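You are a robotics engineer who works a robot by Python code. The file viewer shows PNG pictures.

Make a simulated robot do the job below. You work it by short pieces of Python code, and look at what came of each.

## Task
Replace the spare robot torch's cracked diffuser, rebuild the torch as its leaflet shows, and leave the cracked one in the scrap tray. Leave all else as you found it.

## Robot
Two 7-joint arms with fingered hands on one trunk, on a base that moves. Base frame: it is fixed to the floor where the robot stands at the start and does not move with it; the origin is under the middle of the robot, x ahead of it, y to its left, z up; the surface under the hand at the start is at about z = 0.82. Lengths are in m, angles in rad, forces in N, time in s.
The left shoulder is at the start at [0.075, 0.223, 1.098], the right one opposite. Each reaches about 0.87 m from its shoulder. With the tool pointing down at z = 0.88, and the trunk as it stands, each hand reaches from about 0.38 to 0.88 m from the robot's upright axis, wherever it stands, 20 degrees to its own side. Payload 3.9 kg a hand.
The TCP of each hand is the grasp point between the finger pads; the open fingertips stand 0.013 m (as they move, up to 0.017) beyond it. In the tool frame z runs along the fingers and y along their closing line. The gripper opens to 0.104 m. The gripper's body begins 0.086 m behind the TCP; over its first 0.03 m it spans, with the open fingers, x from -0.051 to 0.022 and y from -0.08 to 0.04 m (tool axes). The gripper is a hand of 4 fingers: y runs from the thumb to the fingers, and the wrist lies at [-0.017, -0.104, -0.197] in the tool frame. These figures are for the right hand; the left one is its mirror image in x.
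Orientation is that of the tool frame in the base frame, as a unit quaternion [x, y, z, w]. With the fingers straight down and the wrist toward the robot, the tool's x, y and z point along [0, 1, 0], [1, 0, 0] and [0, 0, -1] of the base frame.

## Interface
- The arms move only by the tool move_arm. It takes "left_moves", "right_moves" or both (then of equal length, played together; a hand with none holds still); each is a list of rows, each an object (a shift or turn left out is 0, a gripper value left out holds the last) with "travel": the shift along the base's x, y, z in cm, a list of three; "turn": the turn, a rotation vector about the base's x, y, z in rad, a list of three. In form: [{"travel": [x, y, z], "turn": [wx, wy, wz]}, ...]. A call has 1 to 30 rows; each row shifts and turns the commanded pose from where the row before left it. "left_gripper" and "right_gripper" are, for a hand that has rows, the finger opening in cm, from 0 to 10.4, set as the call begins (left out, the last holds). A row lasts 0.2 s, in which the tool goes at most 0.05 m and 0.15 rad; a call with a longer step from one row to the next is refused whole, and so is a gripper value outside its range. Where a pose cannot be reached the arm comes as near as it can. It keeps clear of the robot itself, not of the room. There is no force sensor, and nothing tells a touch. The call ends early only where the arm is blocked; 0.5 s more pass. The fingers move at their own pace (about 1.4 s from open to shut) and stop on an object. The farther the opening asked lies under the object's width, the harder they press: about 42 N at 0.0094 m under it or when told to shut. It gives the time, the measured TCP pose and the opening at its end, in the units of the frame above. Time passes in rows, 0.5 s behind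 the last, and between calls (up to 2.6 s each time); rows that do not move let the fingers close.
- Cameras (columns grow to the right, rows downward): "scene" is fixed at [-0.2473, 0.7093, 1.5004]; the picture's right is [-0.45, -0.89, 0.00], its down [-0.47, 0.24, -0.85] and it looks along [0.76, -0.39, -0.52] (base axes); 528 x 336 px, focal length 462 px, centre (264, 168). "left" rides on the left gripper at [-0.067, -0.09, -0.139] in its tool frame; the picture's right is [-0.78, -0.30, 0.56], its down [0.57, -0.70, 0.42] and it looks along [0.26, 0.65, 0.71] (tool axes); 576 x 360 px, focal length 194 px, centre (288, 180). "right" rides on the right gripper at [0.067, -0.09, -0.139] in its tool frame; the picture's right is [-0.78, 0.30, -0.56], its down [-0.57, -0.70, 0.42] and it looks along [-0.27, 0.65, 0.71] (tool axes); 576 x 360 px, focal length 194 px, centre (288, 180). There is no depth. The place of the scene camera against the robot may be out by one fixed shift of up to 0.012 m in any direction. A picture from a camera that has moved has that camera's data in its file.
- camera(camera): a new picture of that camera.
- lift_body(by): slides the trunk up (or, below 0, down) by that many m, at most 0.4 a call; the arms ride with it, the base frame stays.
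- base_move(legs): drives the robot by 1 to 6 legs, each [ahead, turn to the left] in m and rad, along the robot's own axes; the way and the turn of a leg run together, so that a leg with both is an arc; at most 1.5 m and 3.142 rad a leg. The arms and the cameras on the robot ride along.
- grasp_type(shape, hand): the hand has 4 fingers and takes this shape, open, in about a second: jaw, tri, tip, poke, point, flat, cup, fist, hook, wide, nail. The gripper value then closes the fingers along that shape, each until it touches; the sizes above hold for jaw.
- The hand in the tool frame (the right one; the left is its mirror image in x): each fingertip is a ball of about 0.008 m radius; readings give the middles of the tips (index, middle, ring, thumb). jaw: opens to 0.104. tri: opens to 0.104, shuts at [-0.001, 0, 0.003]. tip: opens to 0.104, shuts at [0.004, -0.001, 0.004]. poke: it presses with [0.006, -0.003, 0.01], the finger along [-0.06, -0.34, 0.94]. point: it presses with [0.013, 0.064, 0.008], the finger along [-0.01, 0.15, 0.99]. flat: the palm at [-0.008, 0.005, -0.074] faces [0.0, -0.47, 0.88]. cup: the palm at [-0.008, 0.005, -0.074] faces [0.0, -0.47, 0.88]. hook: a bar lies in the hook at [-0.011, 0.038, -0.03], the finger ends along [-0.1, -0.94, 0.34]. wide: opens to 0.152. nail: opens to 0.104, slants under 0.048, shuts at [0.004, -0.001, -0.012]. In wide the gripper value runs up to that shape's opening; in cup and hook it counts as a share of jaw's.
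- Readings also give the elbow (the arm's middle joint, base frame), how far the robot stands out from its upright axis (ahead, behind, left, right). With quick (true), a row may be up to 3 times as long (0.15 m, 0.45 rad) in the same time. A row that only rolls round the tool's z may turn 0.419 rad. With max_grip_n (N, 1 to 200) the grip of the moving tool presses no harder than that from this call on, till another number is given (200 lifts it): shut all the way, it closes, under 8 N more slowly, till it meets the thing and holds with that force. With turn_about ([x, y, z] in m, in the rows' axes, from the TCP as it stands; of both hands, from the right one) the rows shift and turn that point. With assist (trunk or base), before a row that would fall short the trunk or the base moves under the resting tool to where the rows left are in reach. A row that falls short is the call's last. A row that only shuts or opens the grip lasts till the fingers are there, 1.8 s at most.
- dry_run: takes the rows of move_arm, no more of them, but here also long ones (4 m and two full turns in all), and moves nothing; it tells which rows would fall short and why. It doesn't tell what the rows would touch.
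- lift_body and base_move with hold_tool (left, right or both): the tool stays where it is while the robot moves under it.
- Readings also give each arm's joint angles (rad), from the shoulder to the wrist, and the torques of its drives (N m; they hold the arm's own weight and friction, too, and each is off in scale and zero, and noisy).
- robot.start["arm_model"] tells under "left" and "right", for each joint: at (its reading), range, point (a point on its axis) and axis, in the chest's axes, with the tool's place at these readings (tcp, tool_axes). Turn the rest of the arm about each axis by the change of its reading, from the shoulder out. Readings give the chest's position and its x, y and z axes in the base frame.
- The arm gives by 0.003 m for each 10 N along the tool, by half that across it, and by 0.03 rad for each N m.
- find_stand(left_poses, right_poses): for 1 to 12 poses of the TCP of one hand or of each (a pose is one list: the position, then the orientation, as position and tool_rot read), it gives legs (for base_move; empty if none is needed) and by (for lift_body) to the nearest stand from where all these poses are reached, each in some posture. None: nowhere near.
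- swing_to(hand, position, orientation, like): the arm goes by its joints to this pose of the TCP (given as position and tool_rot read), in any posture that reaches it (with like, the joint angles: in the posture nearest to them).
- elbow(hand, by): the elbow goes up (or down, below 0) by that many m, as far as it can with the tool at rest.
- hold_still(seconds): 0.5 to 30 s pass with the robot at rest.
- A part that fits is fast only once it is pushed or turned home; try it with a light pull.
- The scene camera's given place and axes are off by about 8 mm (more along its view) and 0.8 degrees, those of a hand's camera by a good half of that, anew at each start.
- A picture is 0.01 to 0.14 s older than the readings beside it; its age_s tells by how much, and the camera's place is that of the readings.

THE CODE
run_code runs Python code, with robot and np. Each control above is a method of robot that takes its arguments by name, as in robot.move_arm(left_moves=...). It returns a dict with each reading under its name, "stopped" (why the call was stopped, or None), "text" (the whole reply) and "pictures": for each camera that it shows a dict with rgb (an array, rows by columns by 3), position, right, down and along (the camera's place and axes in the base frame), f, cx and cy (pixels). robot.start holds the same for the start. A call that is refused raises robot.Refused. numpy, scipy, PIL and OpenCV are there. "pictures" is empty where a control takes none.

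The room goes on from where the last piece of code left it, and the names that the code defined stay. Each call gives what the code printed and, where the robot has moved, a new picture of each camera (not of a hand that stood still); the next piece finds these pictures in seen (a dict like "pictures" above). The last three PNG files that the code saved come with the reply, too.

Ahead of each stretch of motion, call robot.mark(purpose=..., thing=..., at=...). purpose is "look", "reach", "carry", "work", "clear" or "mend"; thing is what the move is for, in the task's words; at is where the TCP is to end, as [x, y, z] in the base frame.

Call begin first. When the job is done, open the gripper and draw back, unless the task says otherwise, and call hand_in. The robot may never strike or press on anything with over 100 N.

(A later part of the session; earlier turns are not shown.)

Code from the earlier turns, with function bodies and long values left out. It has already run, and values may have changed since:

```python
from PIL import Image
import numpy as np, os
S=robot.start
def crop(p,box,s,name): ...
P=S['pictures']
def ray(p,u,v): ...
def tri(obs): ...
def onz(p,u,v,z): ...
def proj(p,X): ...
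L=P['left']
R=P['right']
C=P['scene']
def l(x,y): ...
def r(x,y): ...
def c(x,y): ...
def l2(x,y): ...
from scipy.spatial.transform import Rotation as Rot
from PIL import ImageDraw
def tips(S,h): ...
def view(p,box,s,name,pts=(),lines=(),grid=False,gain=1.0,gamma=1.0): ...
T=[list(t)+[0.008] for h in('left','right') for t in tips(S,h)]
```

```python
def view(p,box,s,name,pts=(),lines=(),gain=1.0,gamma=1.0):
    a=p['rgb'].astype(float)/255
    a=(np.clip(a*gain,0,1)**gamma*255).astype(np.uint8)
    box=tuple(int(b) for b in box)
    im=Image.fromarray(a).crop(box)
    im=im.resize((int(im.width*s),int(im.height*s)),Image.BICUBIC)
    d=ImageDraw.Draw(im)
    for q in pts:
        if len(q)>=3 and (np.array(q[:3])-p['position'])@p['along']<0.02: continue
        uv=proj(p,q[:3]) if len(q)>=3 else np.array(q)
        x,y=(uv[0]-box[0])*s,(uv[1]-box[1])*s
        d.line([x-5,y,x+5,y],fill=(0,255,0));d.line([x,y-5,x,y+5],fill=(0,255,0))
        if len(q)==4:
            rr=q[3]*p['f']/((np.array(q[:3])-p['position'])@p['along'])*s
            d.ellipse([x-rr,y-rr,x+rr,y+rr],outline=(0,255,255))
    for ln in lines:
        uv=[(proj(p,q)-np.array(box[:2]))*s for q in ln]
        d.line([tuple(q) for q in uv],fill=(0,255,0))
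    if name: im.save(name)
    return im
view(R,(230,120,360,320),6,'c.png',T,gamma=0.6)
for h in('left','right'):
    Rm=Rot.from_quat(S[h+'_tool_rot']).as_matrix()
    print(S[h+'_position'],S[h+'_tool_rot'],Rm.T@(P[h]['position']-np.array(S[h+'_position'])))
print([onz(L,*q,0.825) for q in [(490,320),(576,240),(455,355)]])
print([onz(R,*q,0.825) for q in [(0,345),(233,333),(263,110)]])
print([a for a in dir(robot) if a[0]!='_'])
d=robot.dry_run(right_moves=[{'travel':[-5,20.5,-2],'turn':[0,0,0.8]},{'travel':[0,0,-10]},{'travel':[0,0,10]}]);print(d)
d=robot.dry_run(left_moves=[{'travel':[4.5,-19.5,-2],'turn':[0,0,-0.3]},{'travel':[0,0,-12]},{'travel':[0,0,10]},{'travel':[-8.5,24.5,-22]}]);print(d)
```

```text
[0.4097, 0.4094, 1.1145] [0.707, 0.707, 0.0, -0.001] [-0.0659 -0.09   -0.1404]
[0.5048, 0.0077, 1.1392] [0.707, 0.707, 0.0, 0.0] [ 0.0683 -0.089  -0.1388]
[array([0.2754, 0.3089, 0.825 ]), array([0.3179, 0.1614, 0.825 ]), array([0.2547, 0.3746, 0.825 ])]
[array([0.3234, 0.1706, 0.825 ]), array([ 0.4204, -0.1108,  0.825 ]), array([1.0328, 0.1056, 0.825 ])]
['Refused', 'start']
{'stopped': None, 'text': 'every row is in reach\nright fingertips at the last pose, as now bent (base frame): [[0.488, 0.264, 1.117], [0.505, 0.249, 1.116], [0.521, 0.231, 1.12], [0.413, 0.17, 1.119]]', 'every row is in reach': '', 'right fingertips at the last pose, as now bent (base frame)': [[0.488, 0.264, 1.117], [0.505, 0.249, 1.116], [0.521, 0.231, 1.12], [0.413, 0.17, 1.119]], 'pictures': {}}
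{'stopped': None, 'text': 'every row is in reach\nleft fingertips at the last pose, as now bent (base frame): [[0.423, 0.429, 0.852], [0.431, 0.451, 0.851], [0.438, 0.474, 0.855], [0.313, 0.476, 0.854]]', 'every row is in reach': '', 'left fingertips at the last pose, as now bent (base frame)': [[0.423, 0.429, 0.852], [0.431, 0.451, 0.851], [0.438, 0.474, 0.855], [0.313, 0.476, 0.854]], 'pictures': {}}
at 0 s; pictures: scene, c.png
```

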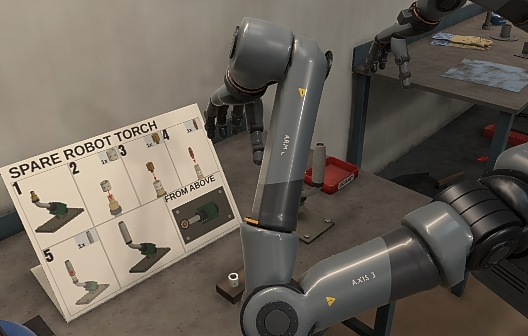

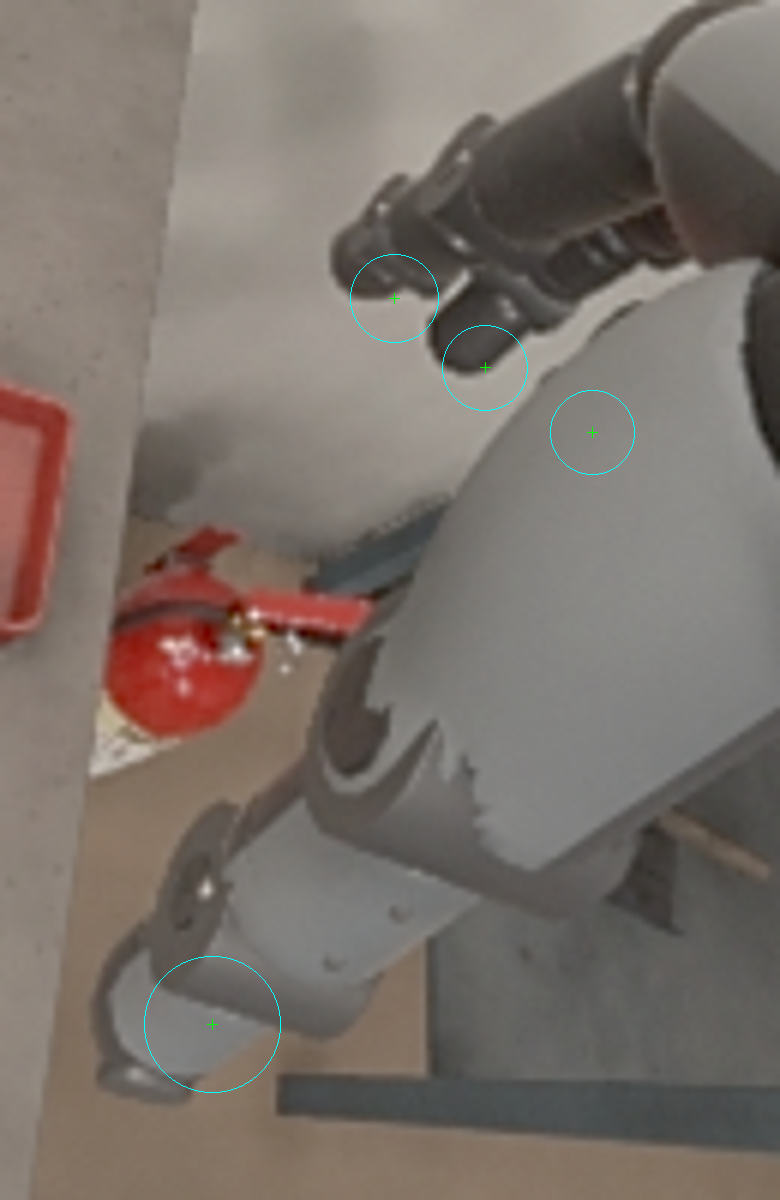

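```python
import pickle
R0=Rot.from_matrix(np.array([[0,1,0],[1,0,0],[0,0,-1]],float).T)
def yawR(a): return Rot.from_rotvec([0,0,a])*R0
cmd={h:[np.array(S[h+'_position'],float),R0] for h in('left','right')}
LOG=[S]; last=S
def note_(r_,show=True):
    global last
    LOG.append(r_); last=r_
    if show:
        print('#',len(LOG)-1,'t',r_['t'],'stopped',r_['stopped'],'pics',list(r_['pictures']))
        for h in('left','right'):
            if h+'_position' in r_:
                e=(Rot.from_quat(r_[h+'_tool_rot'])*cmd[h][1].inv()).as_rotvec()
                print(' ',h,r_[h+'_position'],'err mm',np.round((np.array(r_[h+'_position'])-cmd[h][0])*1e3,1),'rot',np.round(e,3),'w',r_[h+'_grip_width'],'elbow',r_[h+'_elbow'])
    return r_
def path_rows(h,wps,Rg=None,vmax=0.04,wmax=0.13,n=None,blend=0.02,ease=True,rspan=(0,1)):
    p0,Ra=cmd[h]
    pts=[p0]+[np.array(w,float) for w in wps]
    dense=[pts[0]]
    for i in range(1,len(pts)-1):
        a,b,c_=pts[i-1],pts[i],pts[i+1]
        la,lc=np.linalg.norm(b-a),np.linalg.norm(c_-b)
        bl=blend[i-1] if hasattr(blend,'__len__') else blend
        q0=b+(a-b)*min(bl/la,0.5);q1=b+(c_-b)*min(bl/lc,0.5)
        for t in np.linspace(0,1,12): dense.append((1-t)**2*q0+2*t*(1-t)*b+t*t*q1)
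    dense.append(pts[-1]);dense=np.array(dense)
    s=np.r_[0,np.cumsum(np.linalg.norm(np.diff(dense,axis=0),axis=1)+1e-9)]
    rv=(Rg*Ra.inv()).as_rotvec() if Rg is not None else np.zeros(3)
    def prof(n):
        w=np.ones(n)
        if ease and n>=4: w[0]=0.5;w[-1]=0.35;w[-2]=0.75
        return np.r_[0,np.cumsum(w)]/w.sum()
    def rp(u): return np.clip((u-rspan[0])/(rspan[1]-rspan[0]),0,1)
    if n is None:
        n=1
        while np.diff(prof(n)).max()*s[-1]>vmax or np.diff(rp(prof(n))).max()*np.linalg.norm(rv)>wmax: n+=1
    u=prof(n)
    X=np.array([np.interp(u*s[-1],s,dense[:,k]) for k in range(3)]).T
    return [{'travel':list(map(float,(X[i+1]-X[i])*100)),'turn':list(map(float,rv*(rp(u[i+1])-rp(u[i]))))} for i in range(n)]
def run(left=None,right=None,lg=None,rg=None,**kw):
    Z={'travel':[0,0,0],'turn':[0,0,0]}
    if left and right:
        n=max(len(left),len(right));left=left+[Z]*(n-len(left));right=right+[Z]*(n-len(right))
    a={}
    if left: a['left_moves']=left
    if right: a['right_moves']=right
    if lg is not None:a['left_gripper']=lg
    if rg is not None:a['right_gripper']=rg
    r_=robot.move_arm(**a,**kw)
    for h,rows in(('left',left),('right',right)):
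        for w in rows or []:
            cmd[h][0]=cmd[h][0]+np.array(w.get('travel',[0,0,0]))/100
            cmd[h][1]=Rot.from_rotvec(w.get('turn',[0,0,0]))*cmd[h][1]
    return note_(r_)
Z={'travel':[0,0,0],'turn':[0,0,0]}
YR=1.15
rows=path_rows('right',[[0.46,0.212,1.095]],yawR(YR))
print(len(rows),robot.dry_run(right_moves=rows+[{'travel':[0,0,-9]},{'travel':[0,0,12]}])['text'])
robot.mark(purpose='reach',thing='torch nozzle',at=[0.46,0.212,1.01])
r_=note_(robot.grasp_type(shape='tri',hand='right'));print(r_['right_fingertips'])
r_=run(right=rows,rg=6.0);print(r_['text'])
```

```text
11 right hand would fall short: row 13 (row 13: joint 7 at its end (1 is at the shoulder); short by 0.008 m and 0.0 rad; another posture of the arm reaches the last pose; with assist the robot looks for a place from which the rows are in reach)
right fingertips at the last pose, as now bent (base frame): [[0.473, 0.271, 1.123], [0.495, 0.263, 1.122], [0.516, 0.252, 1.126], [0.436, 0.158, 1.125]]
# 1 t 0.9 stopped None pics []
  left [0.4096, 0.4094, 1.1145] err mm [-0.1  0.   0. ] rot [0.001 0.001 0.   ] w 0.1039 elbow [0.1382, 0.4929, 1.0127]
  right [0.5047, 0.0077, 1.1392] err mm [-0.1  0.   0. ] rot [0. 0. 0.] w 0.1038 elbow [0.3398, -0.324, 1.2256]
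[[0.012, 0.0588, 0.0032], [-0.0104, 0.0593, 0.0036], [-0.0301, -0.0065, -0.0513], [-0.0003, -0.0597, 0.0008]]
# 2 t 3.6 stopped None pics []
  left [0.4098, 0.4098, 1.1142] err mm [ 0.1  0.4 -0.3] rot [0.001 0.001 0.   ] w 0.1039 elbow [0.1345, 0.4931, 1.0131]
  right [0.4605, 0.2131, 1.0953] err mm [0.5 1.1 0.3] rot [-0.003  0.005 -0.002] w 0.0585 elbow [0.3758, -0.2041, 1.1687]
t: 3.6
left_position: [0.4098, 0.4098, 1.1142]
left_tool_rot: [0.707, 0.707, 0.0, -0.001]
left_grip_width: 0.1039
left_shape: jaw
left_fingertips: [[-0.0119, 0.0595, 0.0027], [0.0117, 0.0605, 0.0038], [0.0344, 0.06, 0.0008], [-0.0003, -0.0599, 0.0012]]
left_joint angles: [0.232, 1.161, 0.705, 2.274, 1.395, -2.009, 0.494]
left_joint torques: [6.56, 10.43, 5.58, -0.28, -0.7, 0.66, 0.0]
left_elbow: [0.1345, 0.4931, 1.0131]
right_position: [0.4605, 0.2131, 1.0953]
right_tool_rot: [0.21, 0.978, -0.002, -0.002]
right_grip_width: 0.0585
right_shape: tri
right_fingertips: [[0.0093, 0.0377, 0.0041], [-0.0107, 0.0384, 0.0047], [-0.0302, -0.0075, -0.0539], [0.0001, -0.0371, 0.003]]
right_joint angles: [1.689, 0.391, -0.923, 1.311, -1.607, 1.312, -3.002]
right_joint torques: [16.35, 6.2, 8.65, 0.23, 0.63, -0.82, 0.16]
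right_elbow: [0.3758, -0.2041, 1.1687]
right joints allow a turn about the tool's z of: [1.571, 0.0]
trunk travel left (down, up): [-0.55, 0.39]
robot x, y, heading: [0.0004, 0.0031, -0.002]
stands out: [0.539, 0.235, 0.569, 0.29]
chest position: [0.0002, -0.0009, 1.0977]
chest axes: [[1.0, 0.0, -0.0002], [0.0, 1.0, -0.0003], [0.0002, 0.0003, 1.0]]
at 4 s; pictures: scene, right
```

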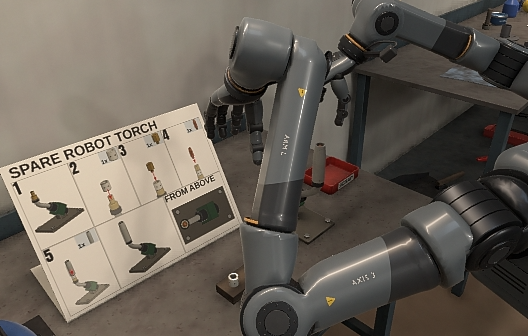

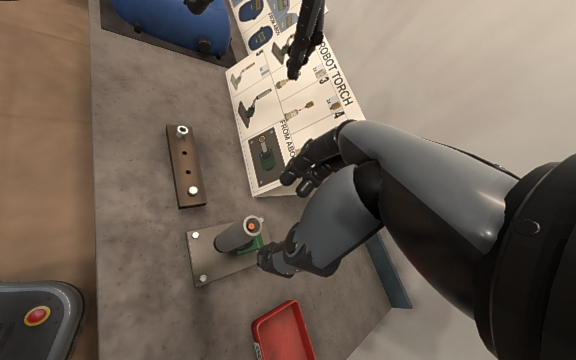

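```python
PIC={}
def keep(name,p,h=None,S_=None):
    S_=S_ or last
    p=dict(p)
    for k in('position','right','down','along'):p[k]=np.array(p[k],float)
    p['cam']=h
    if h in('left','right'):
        p['tcp']=np.array(S_[h+'_position']);p['q']=np.array(S_[h+'_tool_rot']);p['tips']=np.array(S_[h+'_fingertips'])
        Rm=Rot.from_quat(p['q']).as_matrix()
        print(name,'cam in tool',Rm.T@(p['position']-p['tcp']),Rm.T@p['along'],Rm.T@p['right'],'age',p['age_s'])
    PIC[name]=p;return p
keep('L0',L,'left',S);keep('R0',R,'right',S);keep('C0',C,'scene')
keep('R1',seen['right'],'right');keep('C1',seen['scene'],'scene')
q=robot.camera(camera='left');print(q.keys());keep('L1',q['pictures']['left'],'left')
view(PIC['R1'],(155,115,295,295),7,'a.png')
view(PIC['L1'],(335,40,576,320),4,'b.png')
view(PIC['C1'],(280,40,400,250),6,'c.png',[list(t)+[0.008] for t in tips(last,'right')],gamma=0.7)
```

```text
L0 cam in tool [-0.0659 -0.09   -0.1404] [0.2646 0.6487 0.7135] [-0.7765 -0.2954  0.5566] age 0.027
R0 cam in tool [ 0.0683 -0.089  -0.1388] [-0.2648  0.6481  0.714 ] [-0.7752  0.2973 -0.5574] age 0.023
R1 cam in tool [ 0.0677 -0.0883 -0.1387] [-0.2649  0.6503  0.712 ] [-0.7748  0.2962 -0.5587] age 0.044
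dict_keys(['stopped', 'text', 'taken', 'pictures'])
L1 cam in tool [-0.0659 -0.0899 -0.1405] [0.2645 0.6486 0.7136] [-0.7765 -0.2955  0.5565] age 0.048
at 4 s; pictures: a.png, b.png, c.png
```

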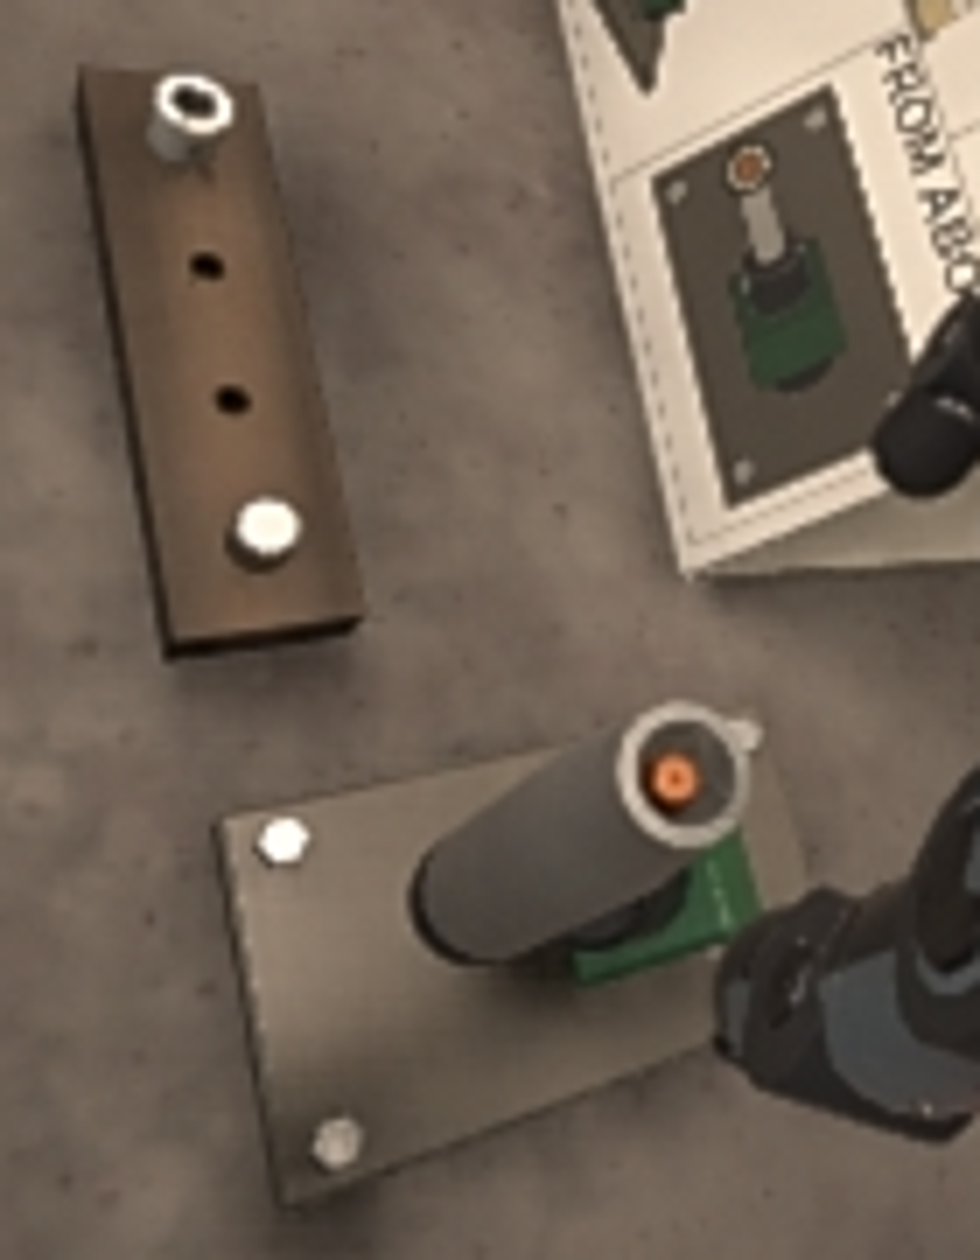

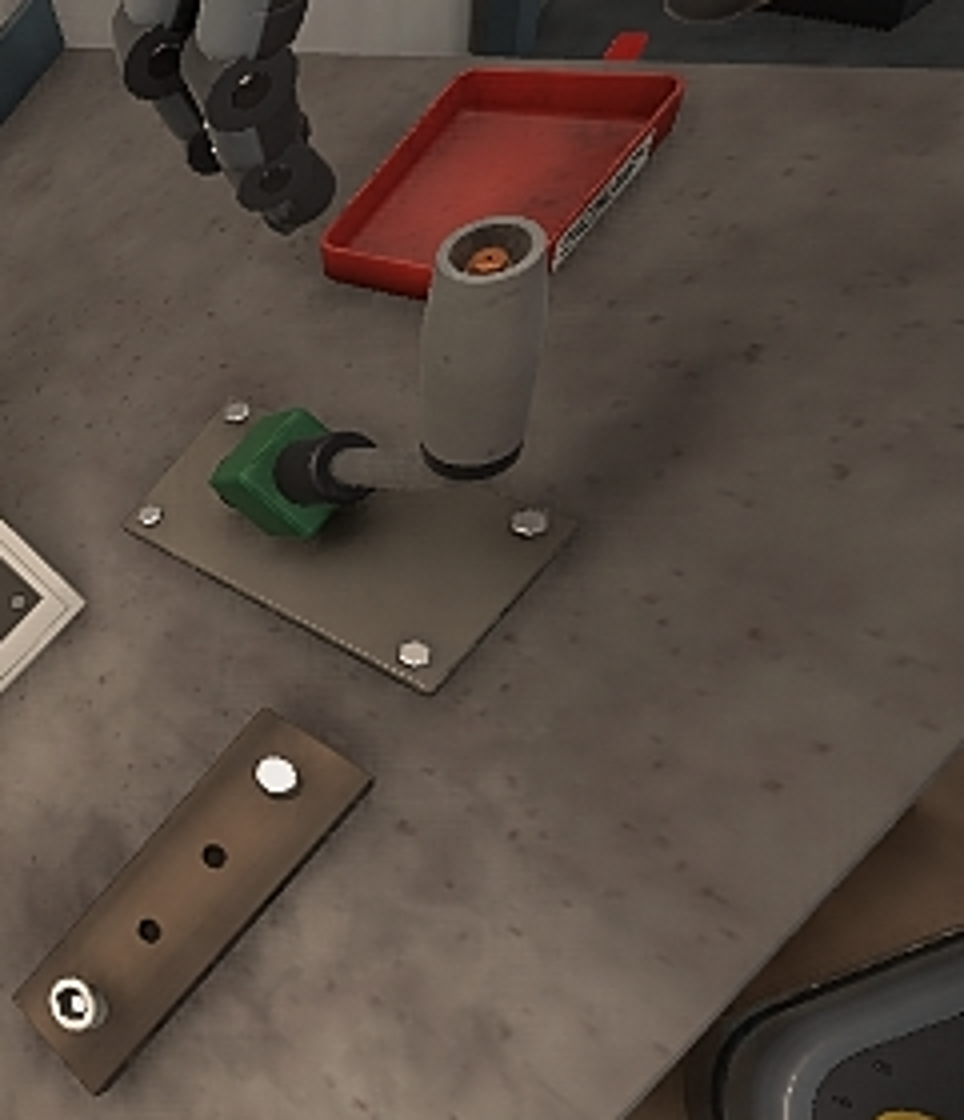

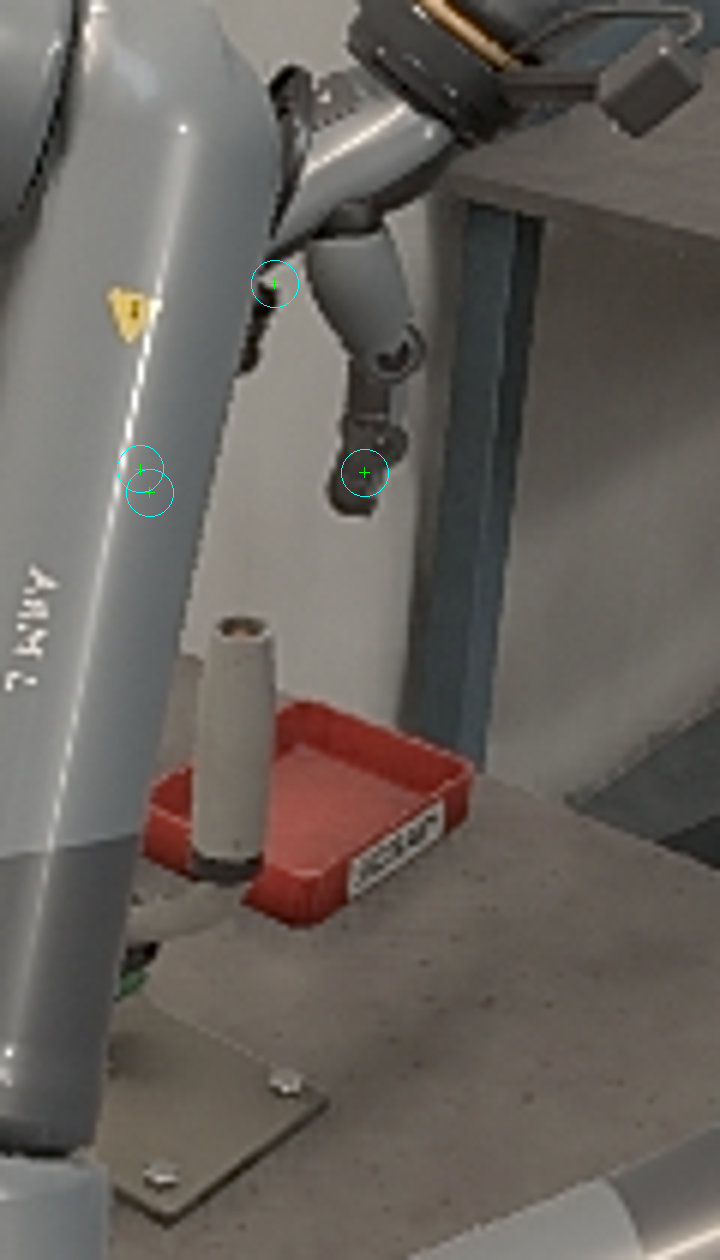

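```python
from scipy.optimize import least_squares
OBS=[]
def ob(pic,box,s,d,sig=0.35):
    for k,(x,y) in d.items(): OBS.append((pic,k,box[0]+x/s,box[1]+y/s,sig))
ob('R1',(155,115),7,dict(bNL=(284,840),bNR=(337,1143),peg=(269,526),h1=(232,400),h2=(206,266),dif=(194,103),noz=(683,773),tip=(675,777)),0.25)
ob('R1',(155,115),7,dict(bFL=(743,737),kNR=(168,643),kFR=(364,615),kFL=(258,80),kNL=(84,67),leaf=(688,575),pNL=(222,822),pNR=(287,1203)),0.7)
ob('L0',(320,40),4,dict(bFL=(209,515),bFR=(295,411),bNL=(473,654),bNR=(587,522)),0.3)
ob('L0',(320,40),4,dict(leaf=(145,602),pNL=(490,692),pNR=(634,527),tFL=(382,245),tFR=(520,72),tNR=(743,76)),0.8)
ob('L0',(425,80),12,dict(noz=(388.5,271),tip=(384,294)),0.25)
ob('L0',(335,205),10,dict(peg=(688,288),h1=(533,490),h2=(372,678),dif=(176,858)),0.25)
ob('L0',(335,205),10,dict(kFR=(660,118),kNR=(927,295),kFL=(30,840),kNL=(236,1078)),0.7)
ob('R0',(0,120),5,dict(bFL=(390,158),bFR=(644,231),bNL=(90,548),bNR=(442,593)),0.3)
ob('R0',(0,120),5,dict(leaf=(160,106),pNL=(18,590),pNR=(470,638),tFL=(945,262),tFR=(1212,342),tNR=(1180,525)),0.8)
ob('C0',(200,120),6,dict(bNL=(641,694),bNR=(766,603)),0.35)
ob('C0',(300,135),16,dict(noz=(322,157)),0.3)
ob('C0',(210,262),20,dict(dif=(464,290)),0.3)
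ob('C0',(210,262),20,dict(kFL=(122,450),kNL=(475,712)),0.6)
KNOWN={}
for h in('left','right'):
    for i,t in enumerate(tips(S,h)): KNOWN[h[0]+'f%d'%i]=t
ob('C0',(195,20),6,dict(lf2=(98,688),lf1=(170,682),lf0=(240,665),lf3=(378,845),rf0=(1030,303),rf1=(1072,297),rf2=(1122,275),rf3=(1268,392)),1.5)
ob('L0',(220,120),6,dict(lf0=(367,280),lf1=(272,354)),2.0)
ob('R0',(230,120),6,dict(rf0=(367,262),rf1=(466,338)),2.0)
SAMEZ=[['bNL','bNR','bFL','bFR'],['h1','h2','kNR','kFR','kFL','kNL'],['pNL','pNR']]
SAMEXY=[['noz','tip']]
CAL={c_:np.zeros(6) for c_ in('left','right','scene')}
PD={}
def corr(name,cal=None,pd=None):
    p=PIC[name];cal=(cal or CAL)[p['cam']]
    pd=(pd if pd is not None else PD).get(name,np.zeros(6))
    M=np.array([p['right'],p['down'],p['along']]).T
    M2=Rot.from_rotvec(pd[3:]).as_matrix()@M@Rot.from_rotvec(cal[3:]).as_matrix()
    q=dict(p);q['position']=p['position']+M@cal[:3]+pd[:3];q['right'],q['down'],q['along']=M2.T
    return q
PT={}
def BA(verbose=True,sp=0.0002,sr=0.0006):
    ids=sorted({o[1] for o in OBS}-set(KNOWN))
    for k in ids:
        if k not in PT:
            oo=[(corr(o[0]),o[2],o[3]) for o in OBS if o[1]==k]
            PT[k]=tri(oo)[0] if len(oo)>1 else onz(*oo[0],0.85)
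    pics=sorted({o[0] for o in OBS if PIC[o[0]]['cam']!='scene'})
    cams=['left','right','scene']
    x0=np.r_[np.concatenate([CAL[c_] for c_ in cams]),np.concatenate([PD.get(n,np.zeros(6)) for n in pics]),np.concatenate([PT[k] for k in ids])]
    def un(x):
        cal={c_:x[6*i:6*i+6] for i,c_ in enumerate(cams)}
        pd={n:x[18+6*i:24+6*i] for i,n in enumerate(pics)};o=18+6*len(pics)
        pt={k:x[o+3*i:o+3+3*i] for i,k in enumerate(ids)};return cal,pd,pt
    def res(x):
        cal,pd,pt=un(x);cp={n:corr(n,cal,pd) for n in {o[0] for o in OBS}};r_=[]
        for n,k,u,v,sg in OBS:
            r_+=list((proj(cp[n],pt[k] if k in pt else KNOWN[k])-(u,v))/sg)
        for c_ in cams:
            r_+=list(cal[c_][:3]/(0.009 if c_=='scene' else 0.0035))+list(cal[c_][3:]/(0.010 if c_=='scene' else 0.006))
        for n in pics: r_+=list(pd[n][:3]/sp)+list(pd[n][3:]/sr)
        for g in SAMEZ:
            g=[k for k in g if k in pt];z=np.array([pt[k][2] for k in g]);r_+=list((z-z.mean())/0.0002)
        for g in SAMEXY:
            g=[k for k in g if k in pt];z=np.array([pt[k][:2] for k in g]);r_+=list(((z-z.mean(0))/0.0002).ravel())
        for i,k in enumerate(ids): r_+=list((pt[k]-PT[k])/0.3)
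        return np.array(r_)
    s_=least_squares(res,x0,x_scale=0.001,loss='soft_l1',f_scale=2.0)
    cal,pd,pt=un(s_.x);CAL.update(cal);PD.update(pd);PT.update(pt)
    sd=np.sqrt(np.diag(np.linalg.inv(s_.jac.T@s_.jac)));scal,_,spt=un(sd)
    rr=res(s_.x)
    if verbose:
        print('chi2',(rr**2).sum(),'n',len(rr)-len(x0)-3*len(ids))
        for c_ in cams:print(c_,CAL[c_],'+-',scal[c_])
        for k in ids:print(k,PT[k],'+-',np.round(spt[k]*1e3,1))
        for i,o in enumerate(OBS):
            if np.abs(rr[2*i:2*i+2]).max()>2:print('  res',o[:2],rr[2*i:2*i+2]*o[4])
BA()
```

```text
chi2 31.27165188820562 n 84
left [ 0.0009  0.0011  0.0018 -0.0042  0.0027  0.0044] +- [0.0013 0.0013 0.0015 0.0036 0.0036 0.003 ]
right [ 0.0024  0.0042  0.0057 -0.0023  0.0043  0.0008] +- [0.0011 0.0015 0.0016 0.0039 0.0036 0.0026]
scene [ 0.0059  0.003   0.009   0.0129 -0.0017  0.0149] +- [0.0043 0.0044 0.0052 0.0047 0.0047 0.0033]
bFL [0.5686 0.2977 0.8338] +- [1.6 1.2 2.3]
bFR [0.5934 0.226  0.8338] +- [1.6 1.1 2.3]
bNL [0.434  0.2518 0.8338] +- [1.  0.8 2.3]
bNR [0.4588 0.1796 0.8338] +- [0.9 0.7 2.3]
dif [0.3692 0.4594 0.8598] +- [1.3 1.5 2.3]
h1 [0.3984 0.3741 0.8398] +- [1.1 1.2 2.3]
h2 [0.3834 0.4168 0.8398] +- [1.2 1.4 2.3]
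kFL [0.3848 0.4906 0.8398] +- [1.6 1.9 2.3]
kFR [0.4438 0.3158 0.8398] +- [1.4 1.4 2.3]
kNL [0.3384 0.4736 0.8398] +- [1.5 1.8 2.3]
kNR [0.3968 0.2998 0.8398] +- [1.2 1.3 2.3]
leaf [0.5499 0.3553 0.8236] +- [2.1 2.2 4. ]
noz [0.4518 0.2169 1.0462] +- [1.  0.8 1.4]
pNL [0.4193 0.257  0.8255] +- [1.1 1.1 3. ]
pNR [0.4511 0.1663 0.8254] +- [1.1 0.9 3. ]
peg [0.413  0.3314 0.8522] +- [1.  1.1 2.4]
tFL [0.6444 0.1336 0.8482] +- [3.  1.6 4.4]
tFR [0.6918 0.0139 0.8426] +- [4.  2.8 5.3]
tNR [ 0.599  -0.0163  0.8463] +- [2.8 2.8 4.9]
tip [0.4519 0.2169 1.0435] +- [1.  0.8 1.4]
at 4 s; pictures: none, as the robot has not moved
```

```python
def circ(c_,r_,n=40): return [np.array(c_)+[r_*np.cos(a),r_*np.sin(a),0] for a in np.linspace(0,2*np.pi,n)]
ax=PT['noz'][:2]
def at(z,a=None): return np.r_[ax if a is None else a,z]
ln=[circ(at(1.046),0.0105),circ(at(1.025),0.0135),circ(at(0.958),0.0135)]
def side(ims,name):
    W=sum(i.width for i in ims);H=max(i.height for i in ims);o=Image.new('RGB',(W,H));x=0
    for i in ims:o.paste(i,(x,0));x+=i.width
    o.save(name)
side([view(corr('L1'),(425,80,490,175),9,None,lines=ln),view(corr('R1'),(205,205,275,265),9,None,lines=ln),view(corr('C1'),(300,135,340,200),10,None,lines=ln)],'a.png')
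ln=[circ(PT['dif'],0.0105),circ(PT['dif'],0.006),circ(at(0.84,PT['dif'][:2]),0.0105),circ(PT['h1'],0.005),circ(PT['h2'],0.005),circ(PT['peg'],0.009)]
side([view(corr('L1'),(335,205,440,320),8,None,lines=ln),view(corr('R1'),(160,115,215,215),9,None,lines=ln)],'b.png')
```

```text
at 4 s; pictures: a.png, b.png
```

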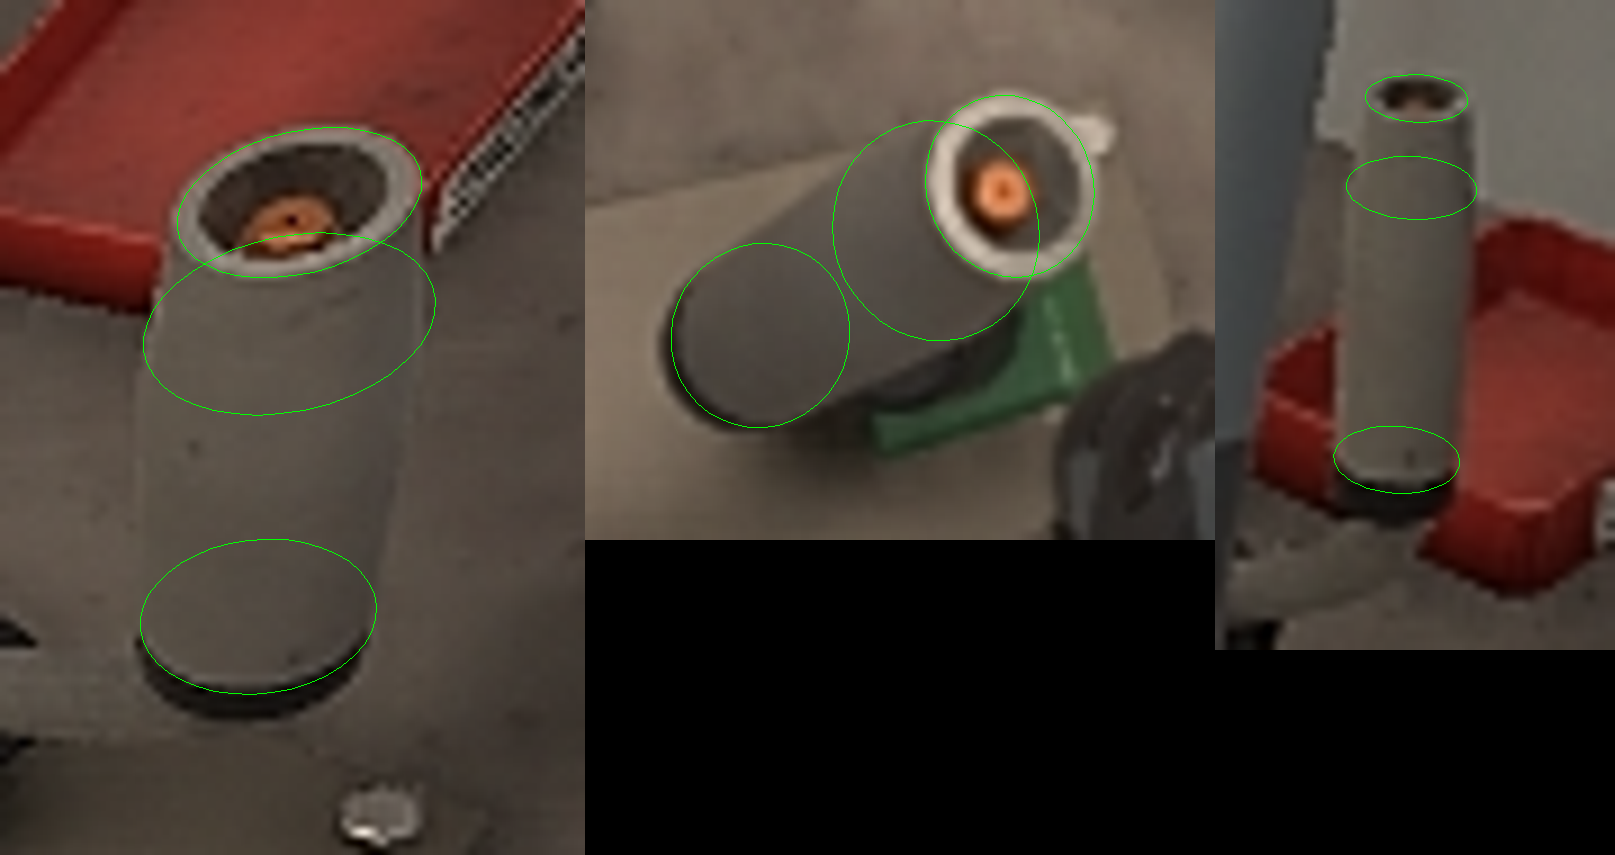

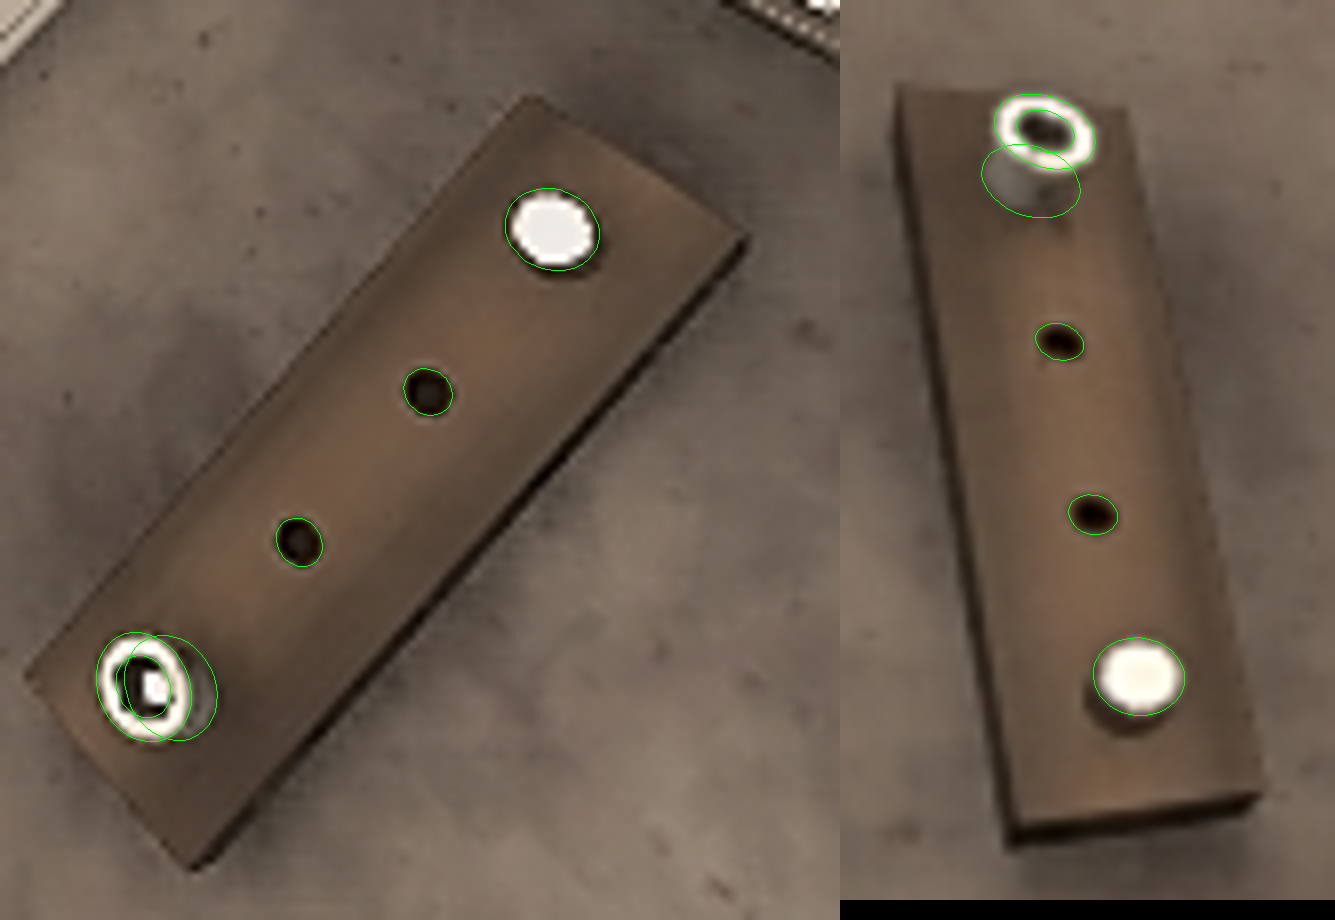

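```python
YR=0.85
def tcp_for(c_,yaw,off): return np.array(c_)-yawR(yaw).apply(np.r_[off,0])
g=tcp_for(at(1.012),YR,[-0.001,0.001]);print(g)
rows=path_rows('right',[g+[0,0,0.055],g],yawR(YR),vmax=0.025,rspan=(0,0.7))
print(len(rows),robot.dry_run(right_moves=rows+[{'travel':[0,0,10.5]}])['text'])
r_=run(right=rows);print(r_['right_joint angles'])
keep('R2',r_['pictures']['right'],'right') if r_['pictures'] else None
```

```text
[0.4504 0.2168 1.012 ]
5 every row is in reach
right fingertips at the last pose, as now bent (base frame): [[0.467, 0.252, 1.114], [0.484, 0.239, 1.114], [0.468, 0.192, 1.172], [0.425, 0.189, 1.115]]
# 3 t 5.1 stopped None pics []
  left [0.4098, 0.4097, 1.1143] err mm [ 0.1  0.3 -0.2] rot [0.001 0.001 0.   ] w 0.1039 elbow [0.1345, 0.4931, 1.0131]
  right [0.4515, 0.2164, 1.0123] err mm [ 1.1 -0.4  0.3] rot [0.003 0.001 0.001] w 0.0585 elbow [0.3804, -0.211, 1.1575]
[1.655, 0.412, -1.077, 1.501, -1.831, 1.239, -2.529]
at 5 s; pictures: scene, right
```

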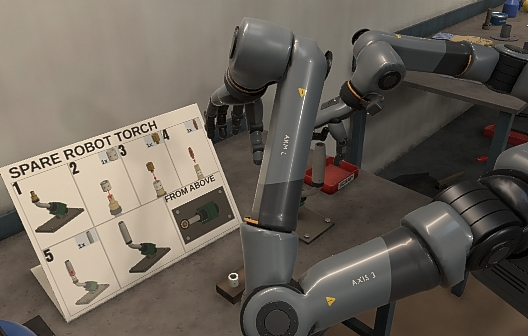

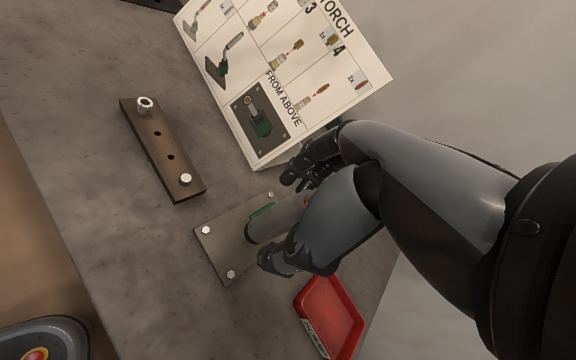

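```python
def snap(tag,hands=('left','right'),scene=False):
    for h in hands:
        keep(h[0].upper()+tag,robot.camera(camera=h)['pictures'][h],h)
    if scene: keep('C'+tag,robot.camera(camera='scene')['pictures']['scene'],'scene')
snap('2',scene=True)
ln=[circ(at(1.046),0.0105),circ(at(0.958),0.0135)]
TT=[list(t)+[0.008] for t in tips(last,'right')]
view(corr('R2'),(150,100,370,300),6,'a.png',TT+[PT[k] for k in('bNL','bNR','peg','h1','h2','dif')],ln,gamma=0.8)
view(corr('L2'),(380,40,540,200),7,'b.png',TT,ln,gamma=0.8)
```

```text
L2 cam in tool [-0.066  -0.09   -0.1405] [0.2645 0.6487 0.7136] [-0.7765 -0.2955  0.5565] age 0.027
R2 cam in tool [ 0.0675 -0.0894 -0.1395] [-0.2652  0.6482  0.7137] [-0.7755  0.2964 -0.5574] age 0.022
at 5 s; pictures: a.png, b.png
```

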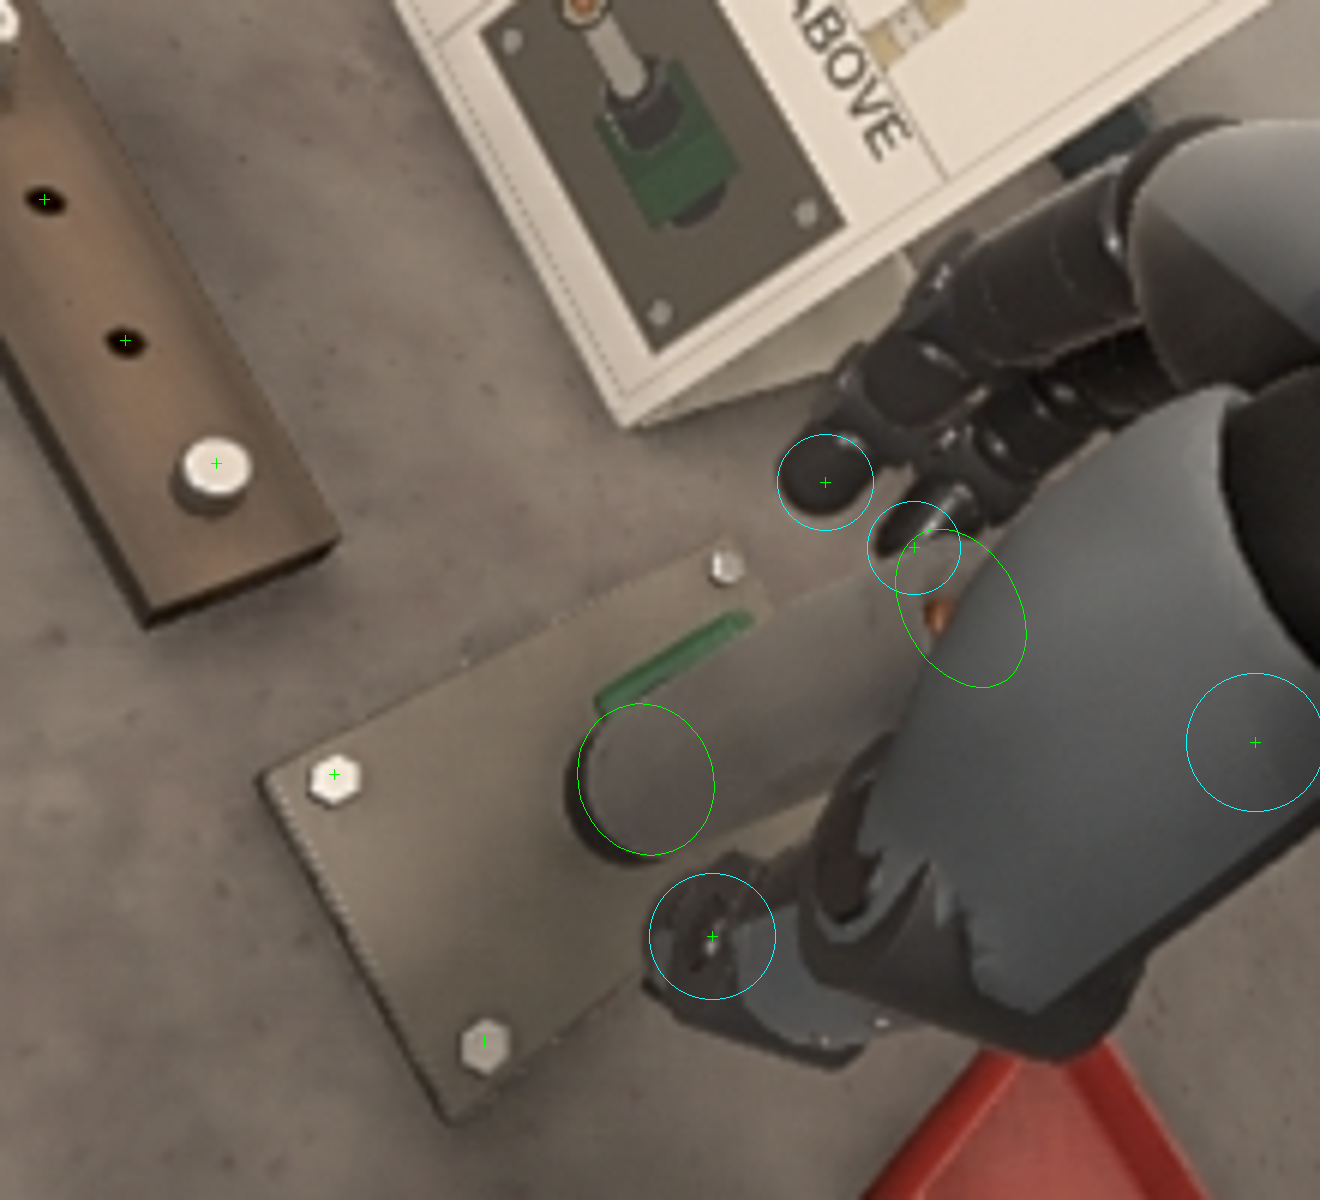

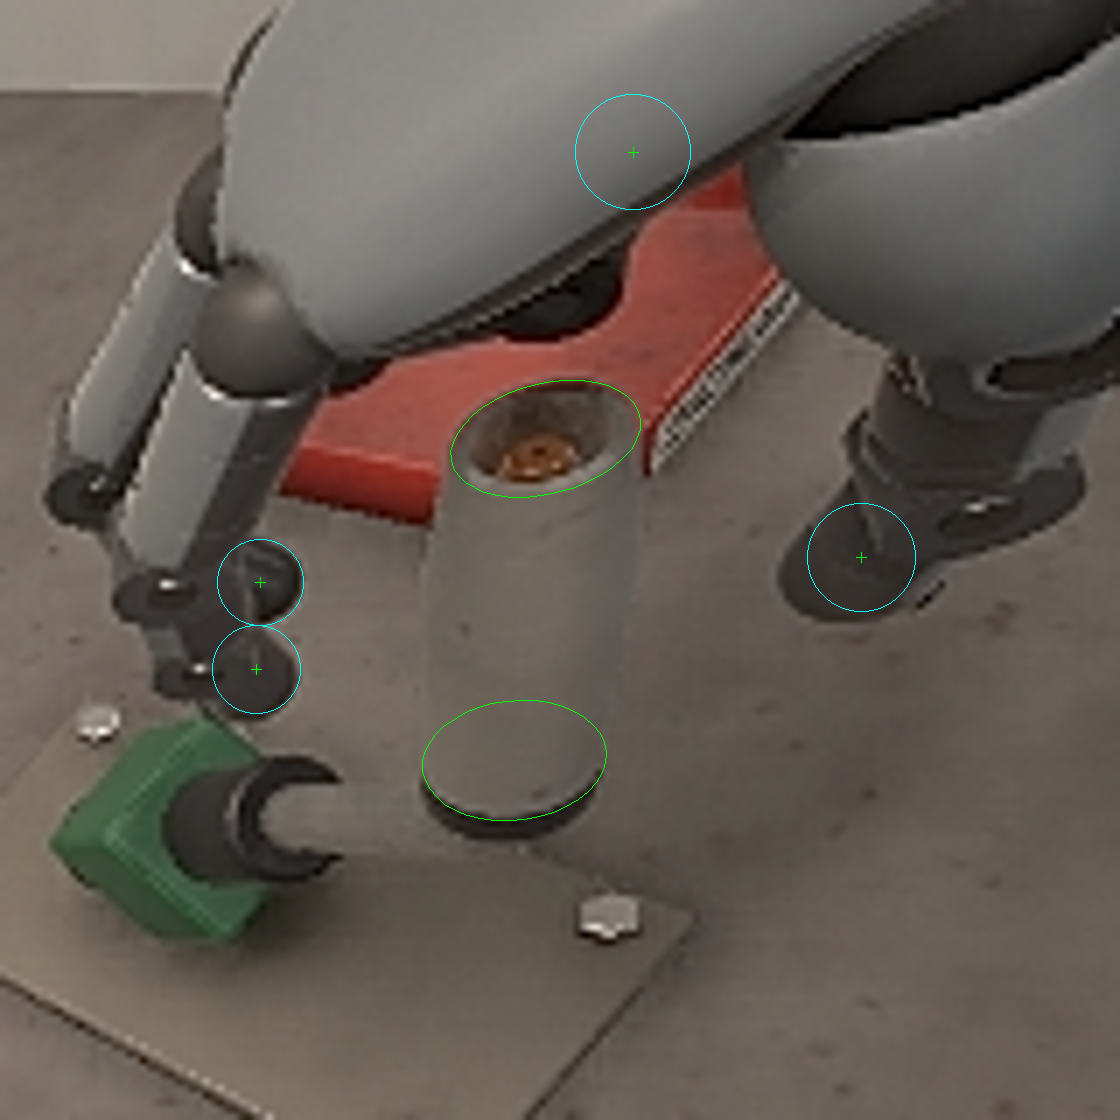

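```python
ob('R2',(150,100),6,dict(bNL=(335,779),bNR=(485,1045),bFL=(727,566),peg=(217,466),h1=(125,343),h2=(45,201)),0.25)
ob('R2',(150,100),6,dict(kNR=(143,612),kFR=(341,537),leaf=(626,428),pNL=(263,777),pNR=(452,1120)),0.7)
BA()
import cv2
p=PIC['R2']
src=np.float32([[252,171],[394,79],[330,-30],[173,19]])
view(p,(165,0,400,175),6,'a.png')
view(PIC['R1'],(215,20,365,200),7,'b.png')
```

```text
chi2 38.94804518648307 n 106
left [ 0.001   0.0011  0.0019 -0.0047  0.0039  0.0034] +- [0.0013 0.0013 0.0015 0.0032 0.0035 0.0029]
right [ 0.0023  0.0034  0.0064 -0.004   0.0027 -0.0009] +- [0.001  0.0012 0.0014 0.0036 0.0027 0.0022]
scene [ 0.0061  0.0029  0.0096  0.013  -0.0016  0.0128] +- [0.0043 0.0044 0.0047 0.0045 0.0046 0.0029]
bFL [0.5677 0.2973 0.8346] +- [1.4 1.1 2. ]
bFR [0.5925 0.2258 0.8346] +- [1.4 1.  2. ]
bNL [0.4335 0.2513 0.8346] +- [0.9 0.7 2. ]
bNR [0.4583 0.1794 0.8346] +- [0.8 0.6 2. ]
dif [0.3689 0.4586 0.8598] +- [1.2 1.3 2.1]
h1 [0.3979 0.3734 0.8398] +- [1.  1.  2.1]
h2 [0.3831 0.4162 0.8398] +- [1.1 1.2 2.1]
kFL [0.3843 0.4898 0.8399] +- [1.5 1.7 2.1]
kFR [0.4435 0.3151 0.8398] +- [1.2 1.1 2.1]
kNL [0.338  0.4728 0.8398] +- [1.4 1.6 2.1]
kNR [0.3959 0.299  0.8398] +- [1.1 1.1 2.1]
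leaf [0.549  0.3547 0.8245] +- [1.9 1.9 3.5]
noz [0.4512 0.217  1.047 ] +- [0.9 0.7 1.3]
pNL [0.4189 0.2565 0.8262] +- [1.  1.  2.6]
pNR [0.4505 0.1658 0.8262] +- [1.  0.8 2.6]
peg [0.4126 0.3308 0.8529] +- [1.  0.9 2.1]
tFL [0.6433 0.1337 0.8492] +- [2.8 1.6 4.2]
tFR [0.6903 0.0146 0.844 ] +- [3.7 2.7 4.9]
tNR [ 0.598  -0.0156  0.8478] +- [2.6 2.6 4.5]
tip [0.4513 0.2171 1.0442] +- [0.9 0.7 1.3]
at 5 s; pictures: a.png, b.png
```

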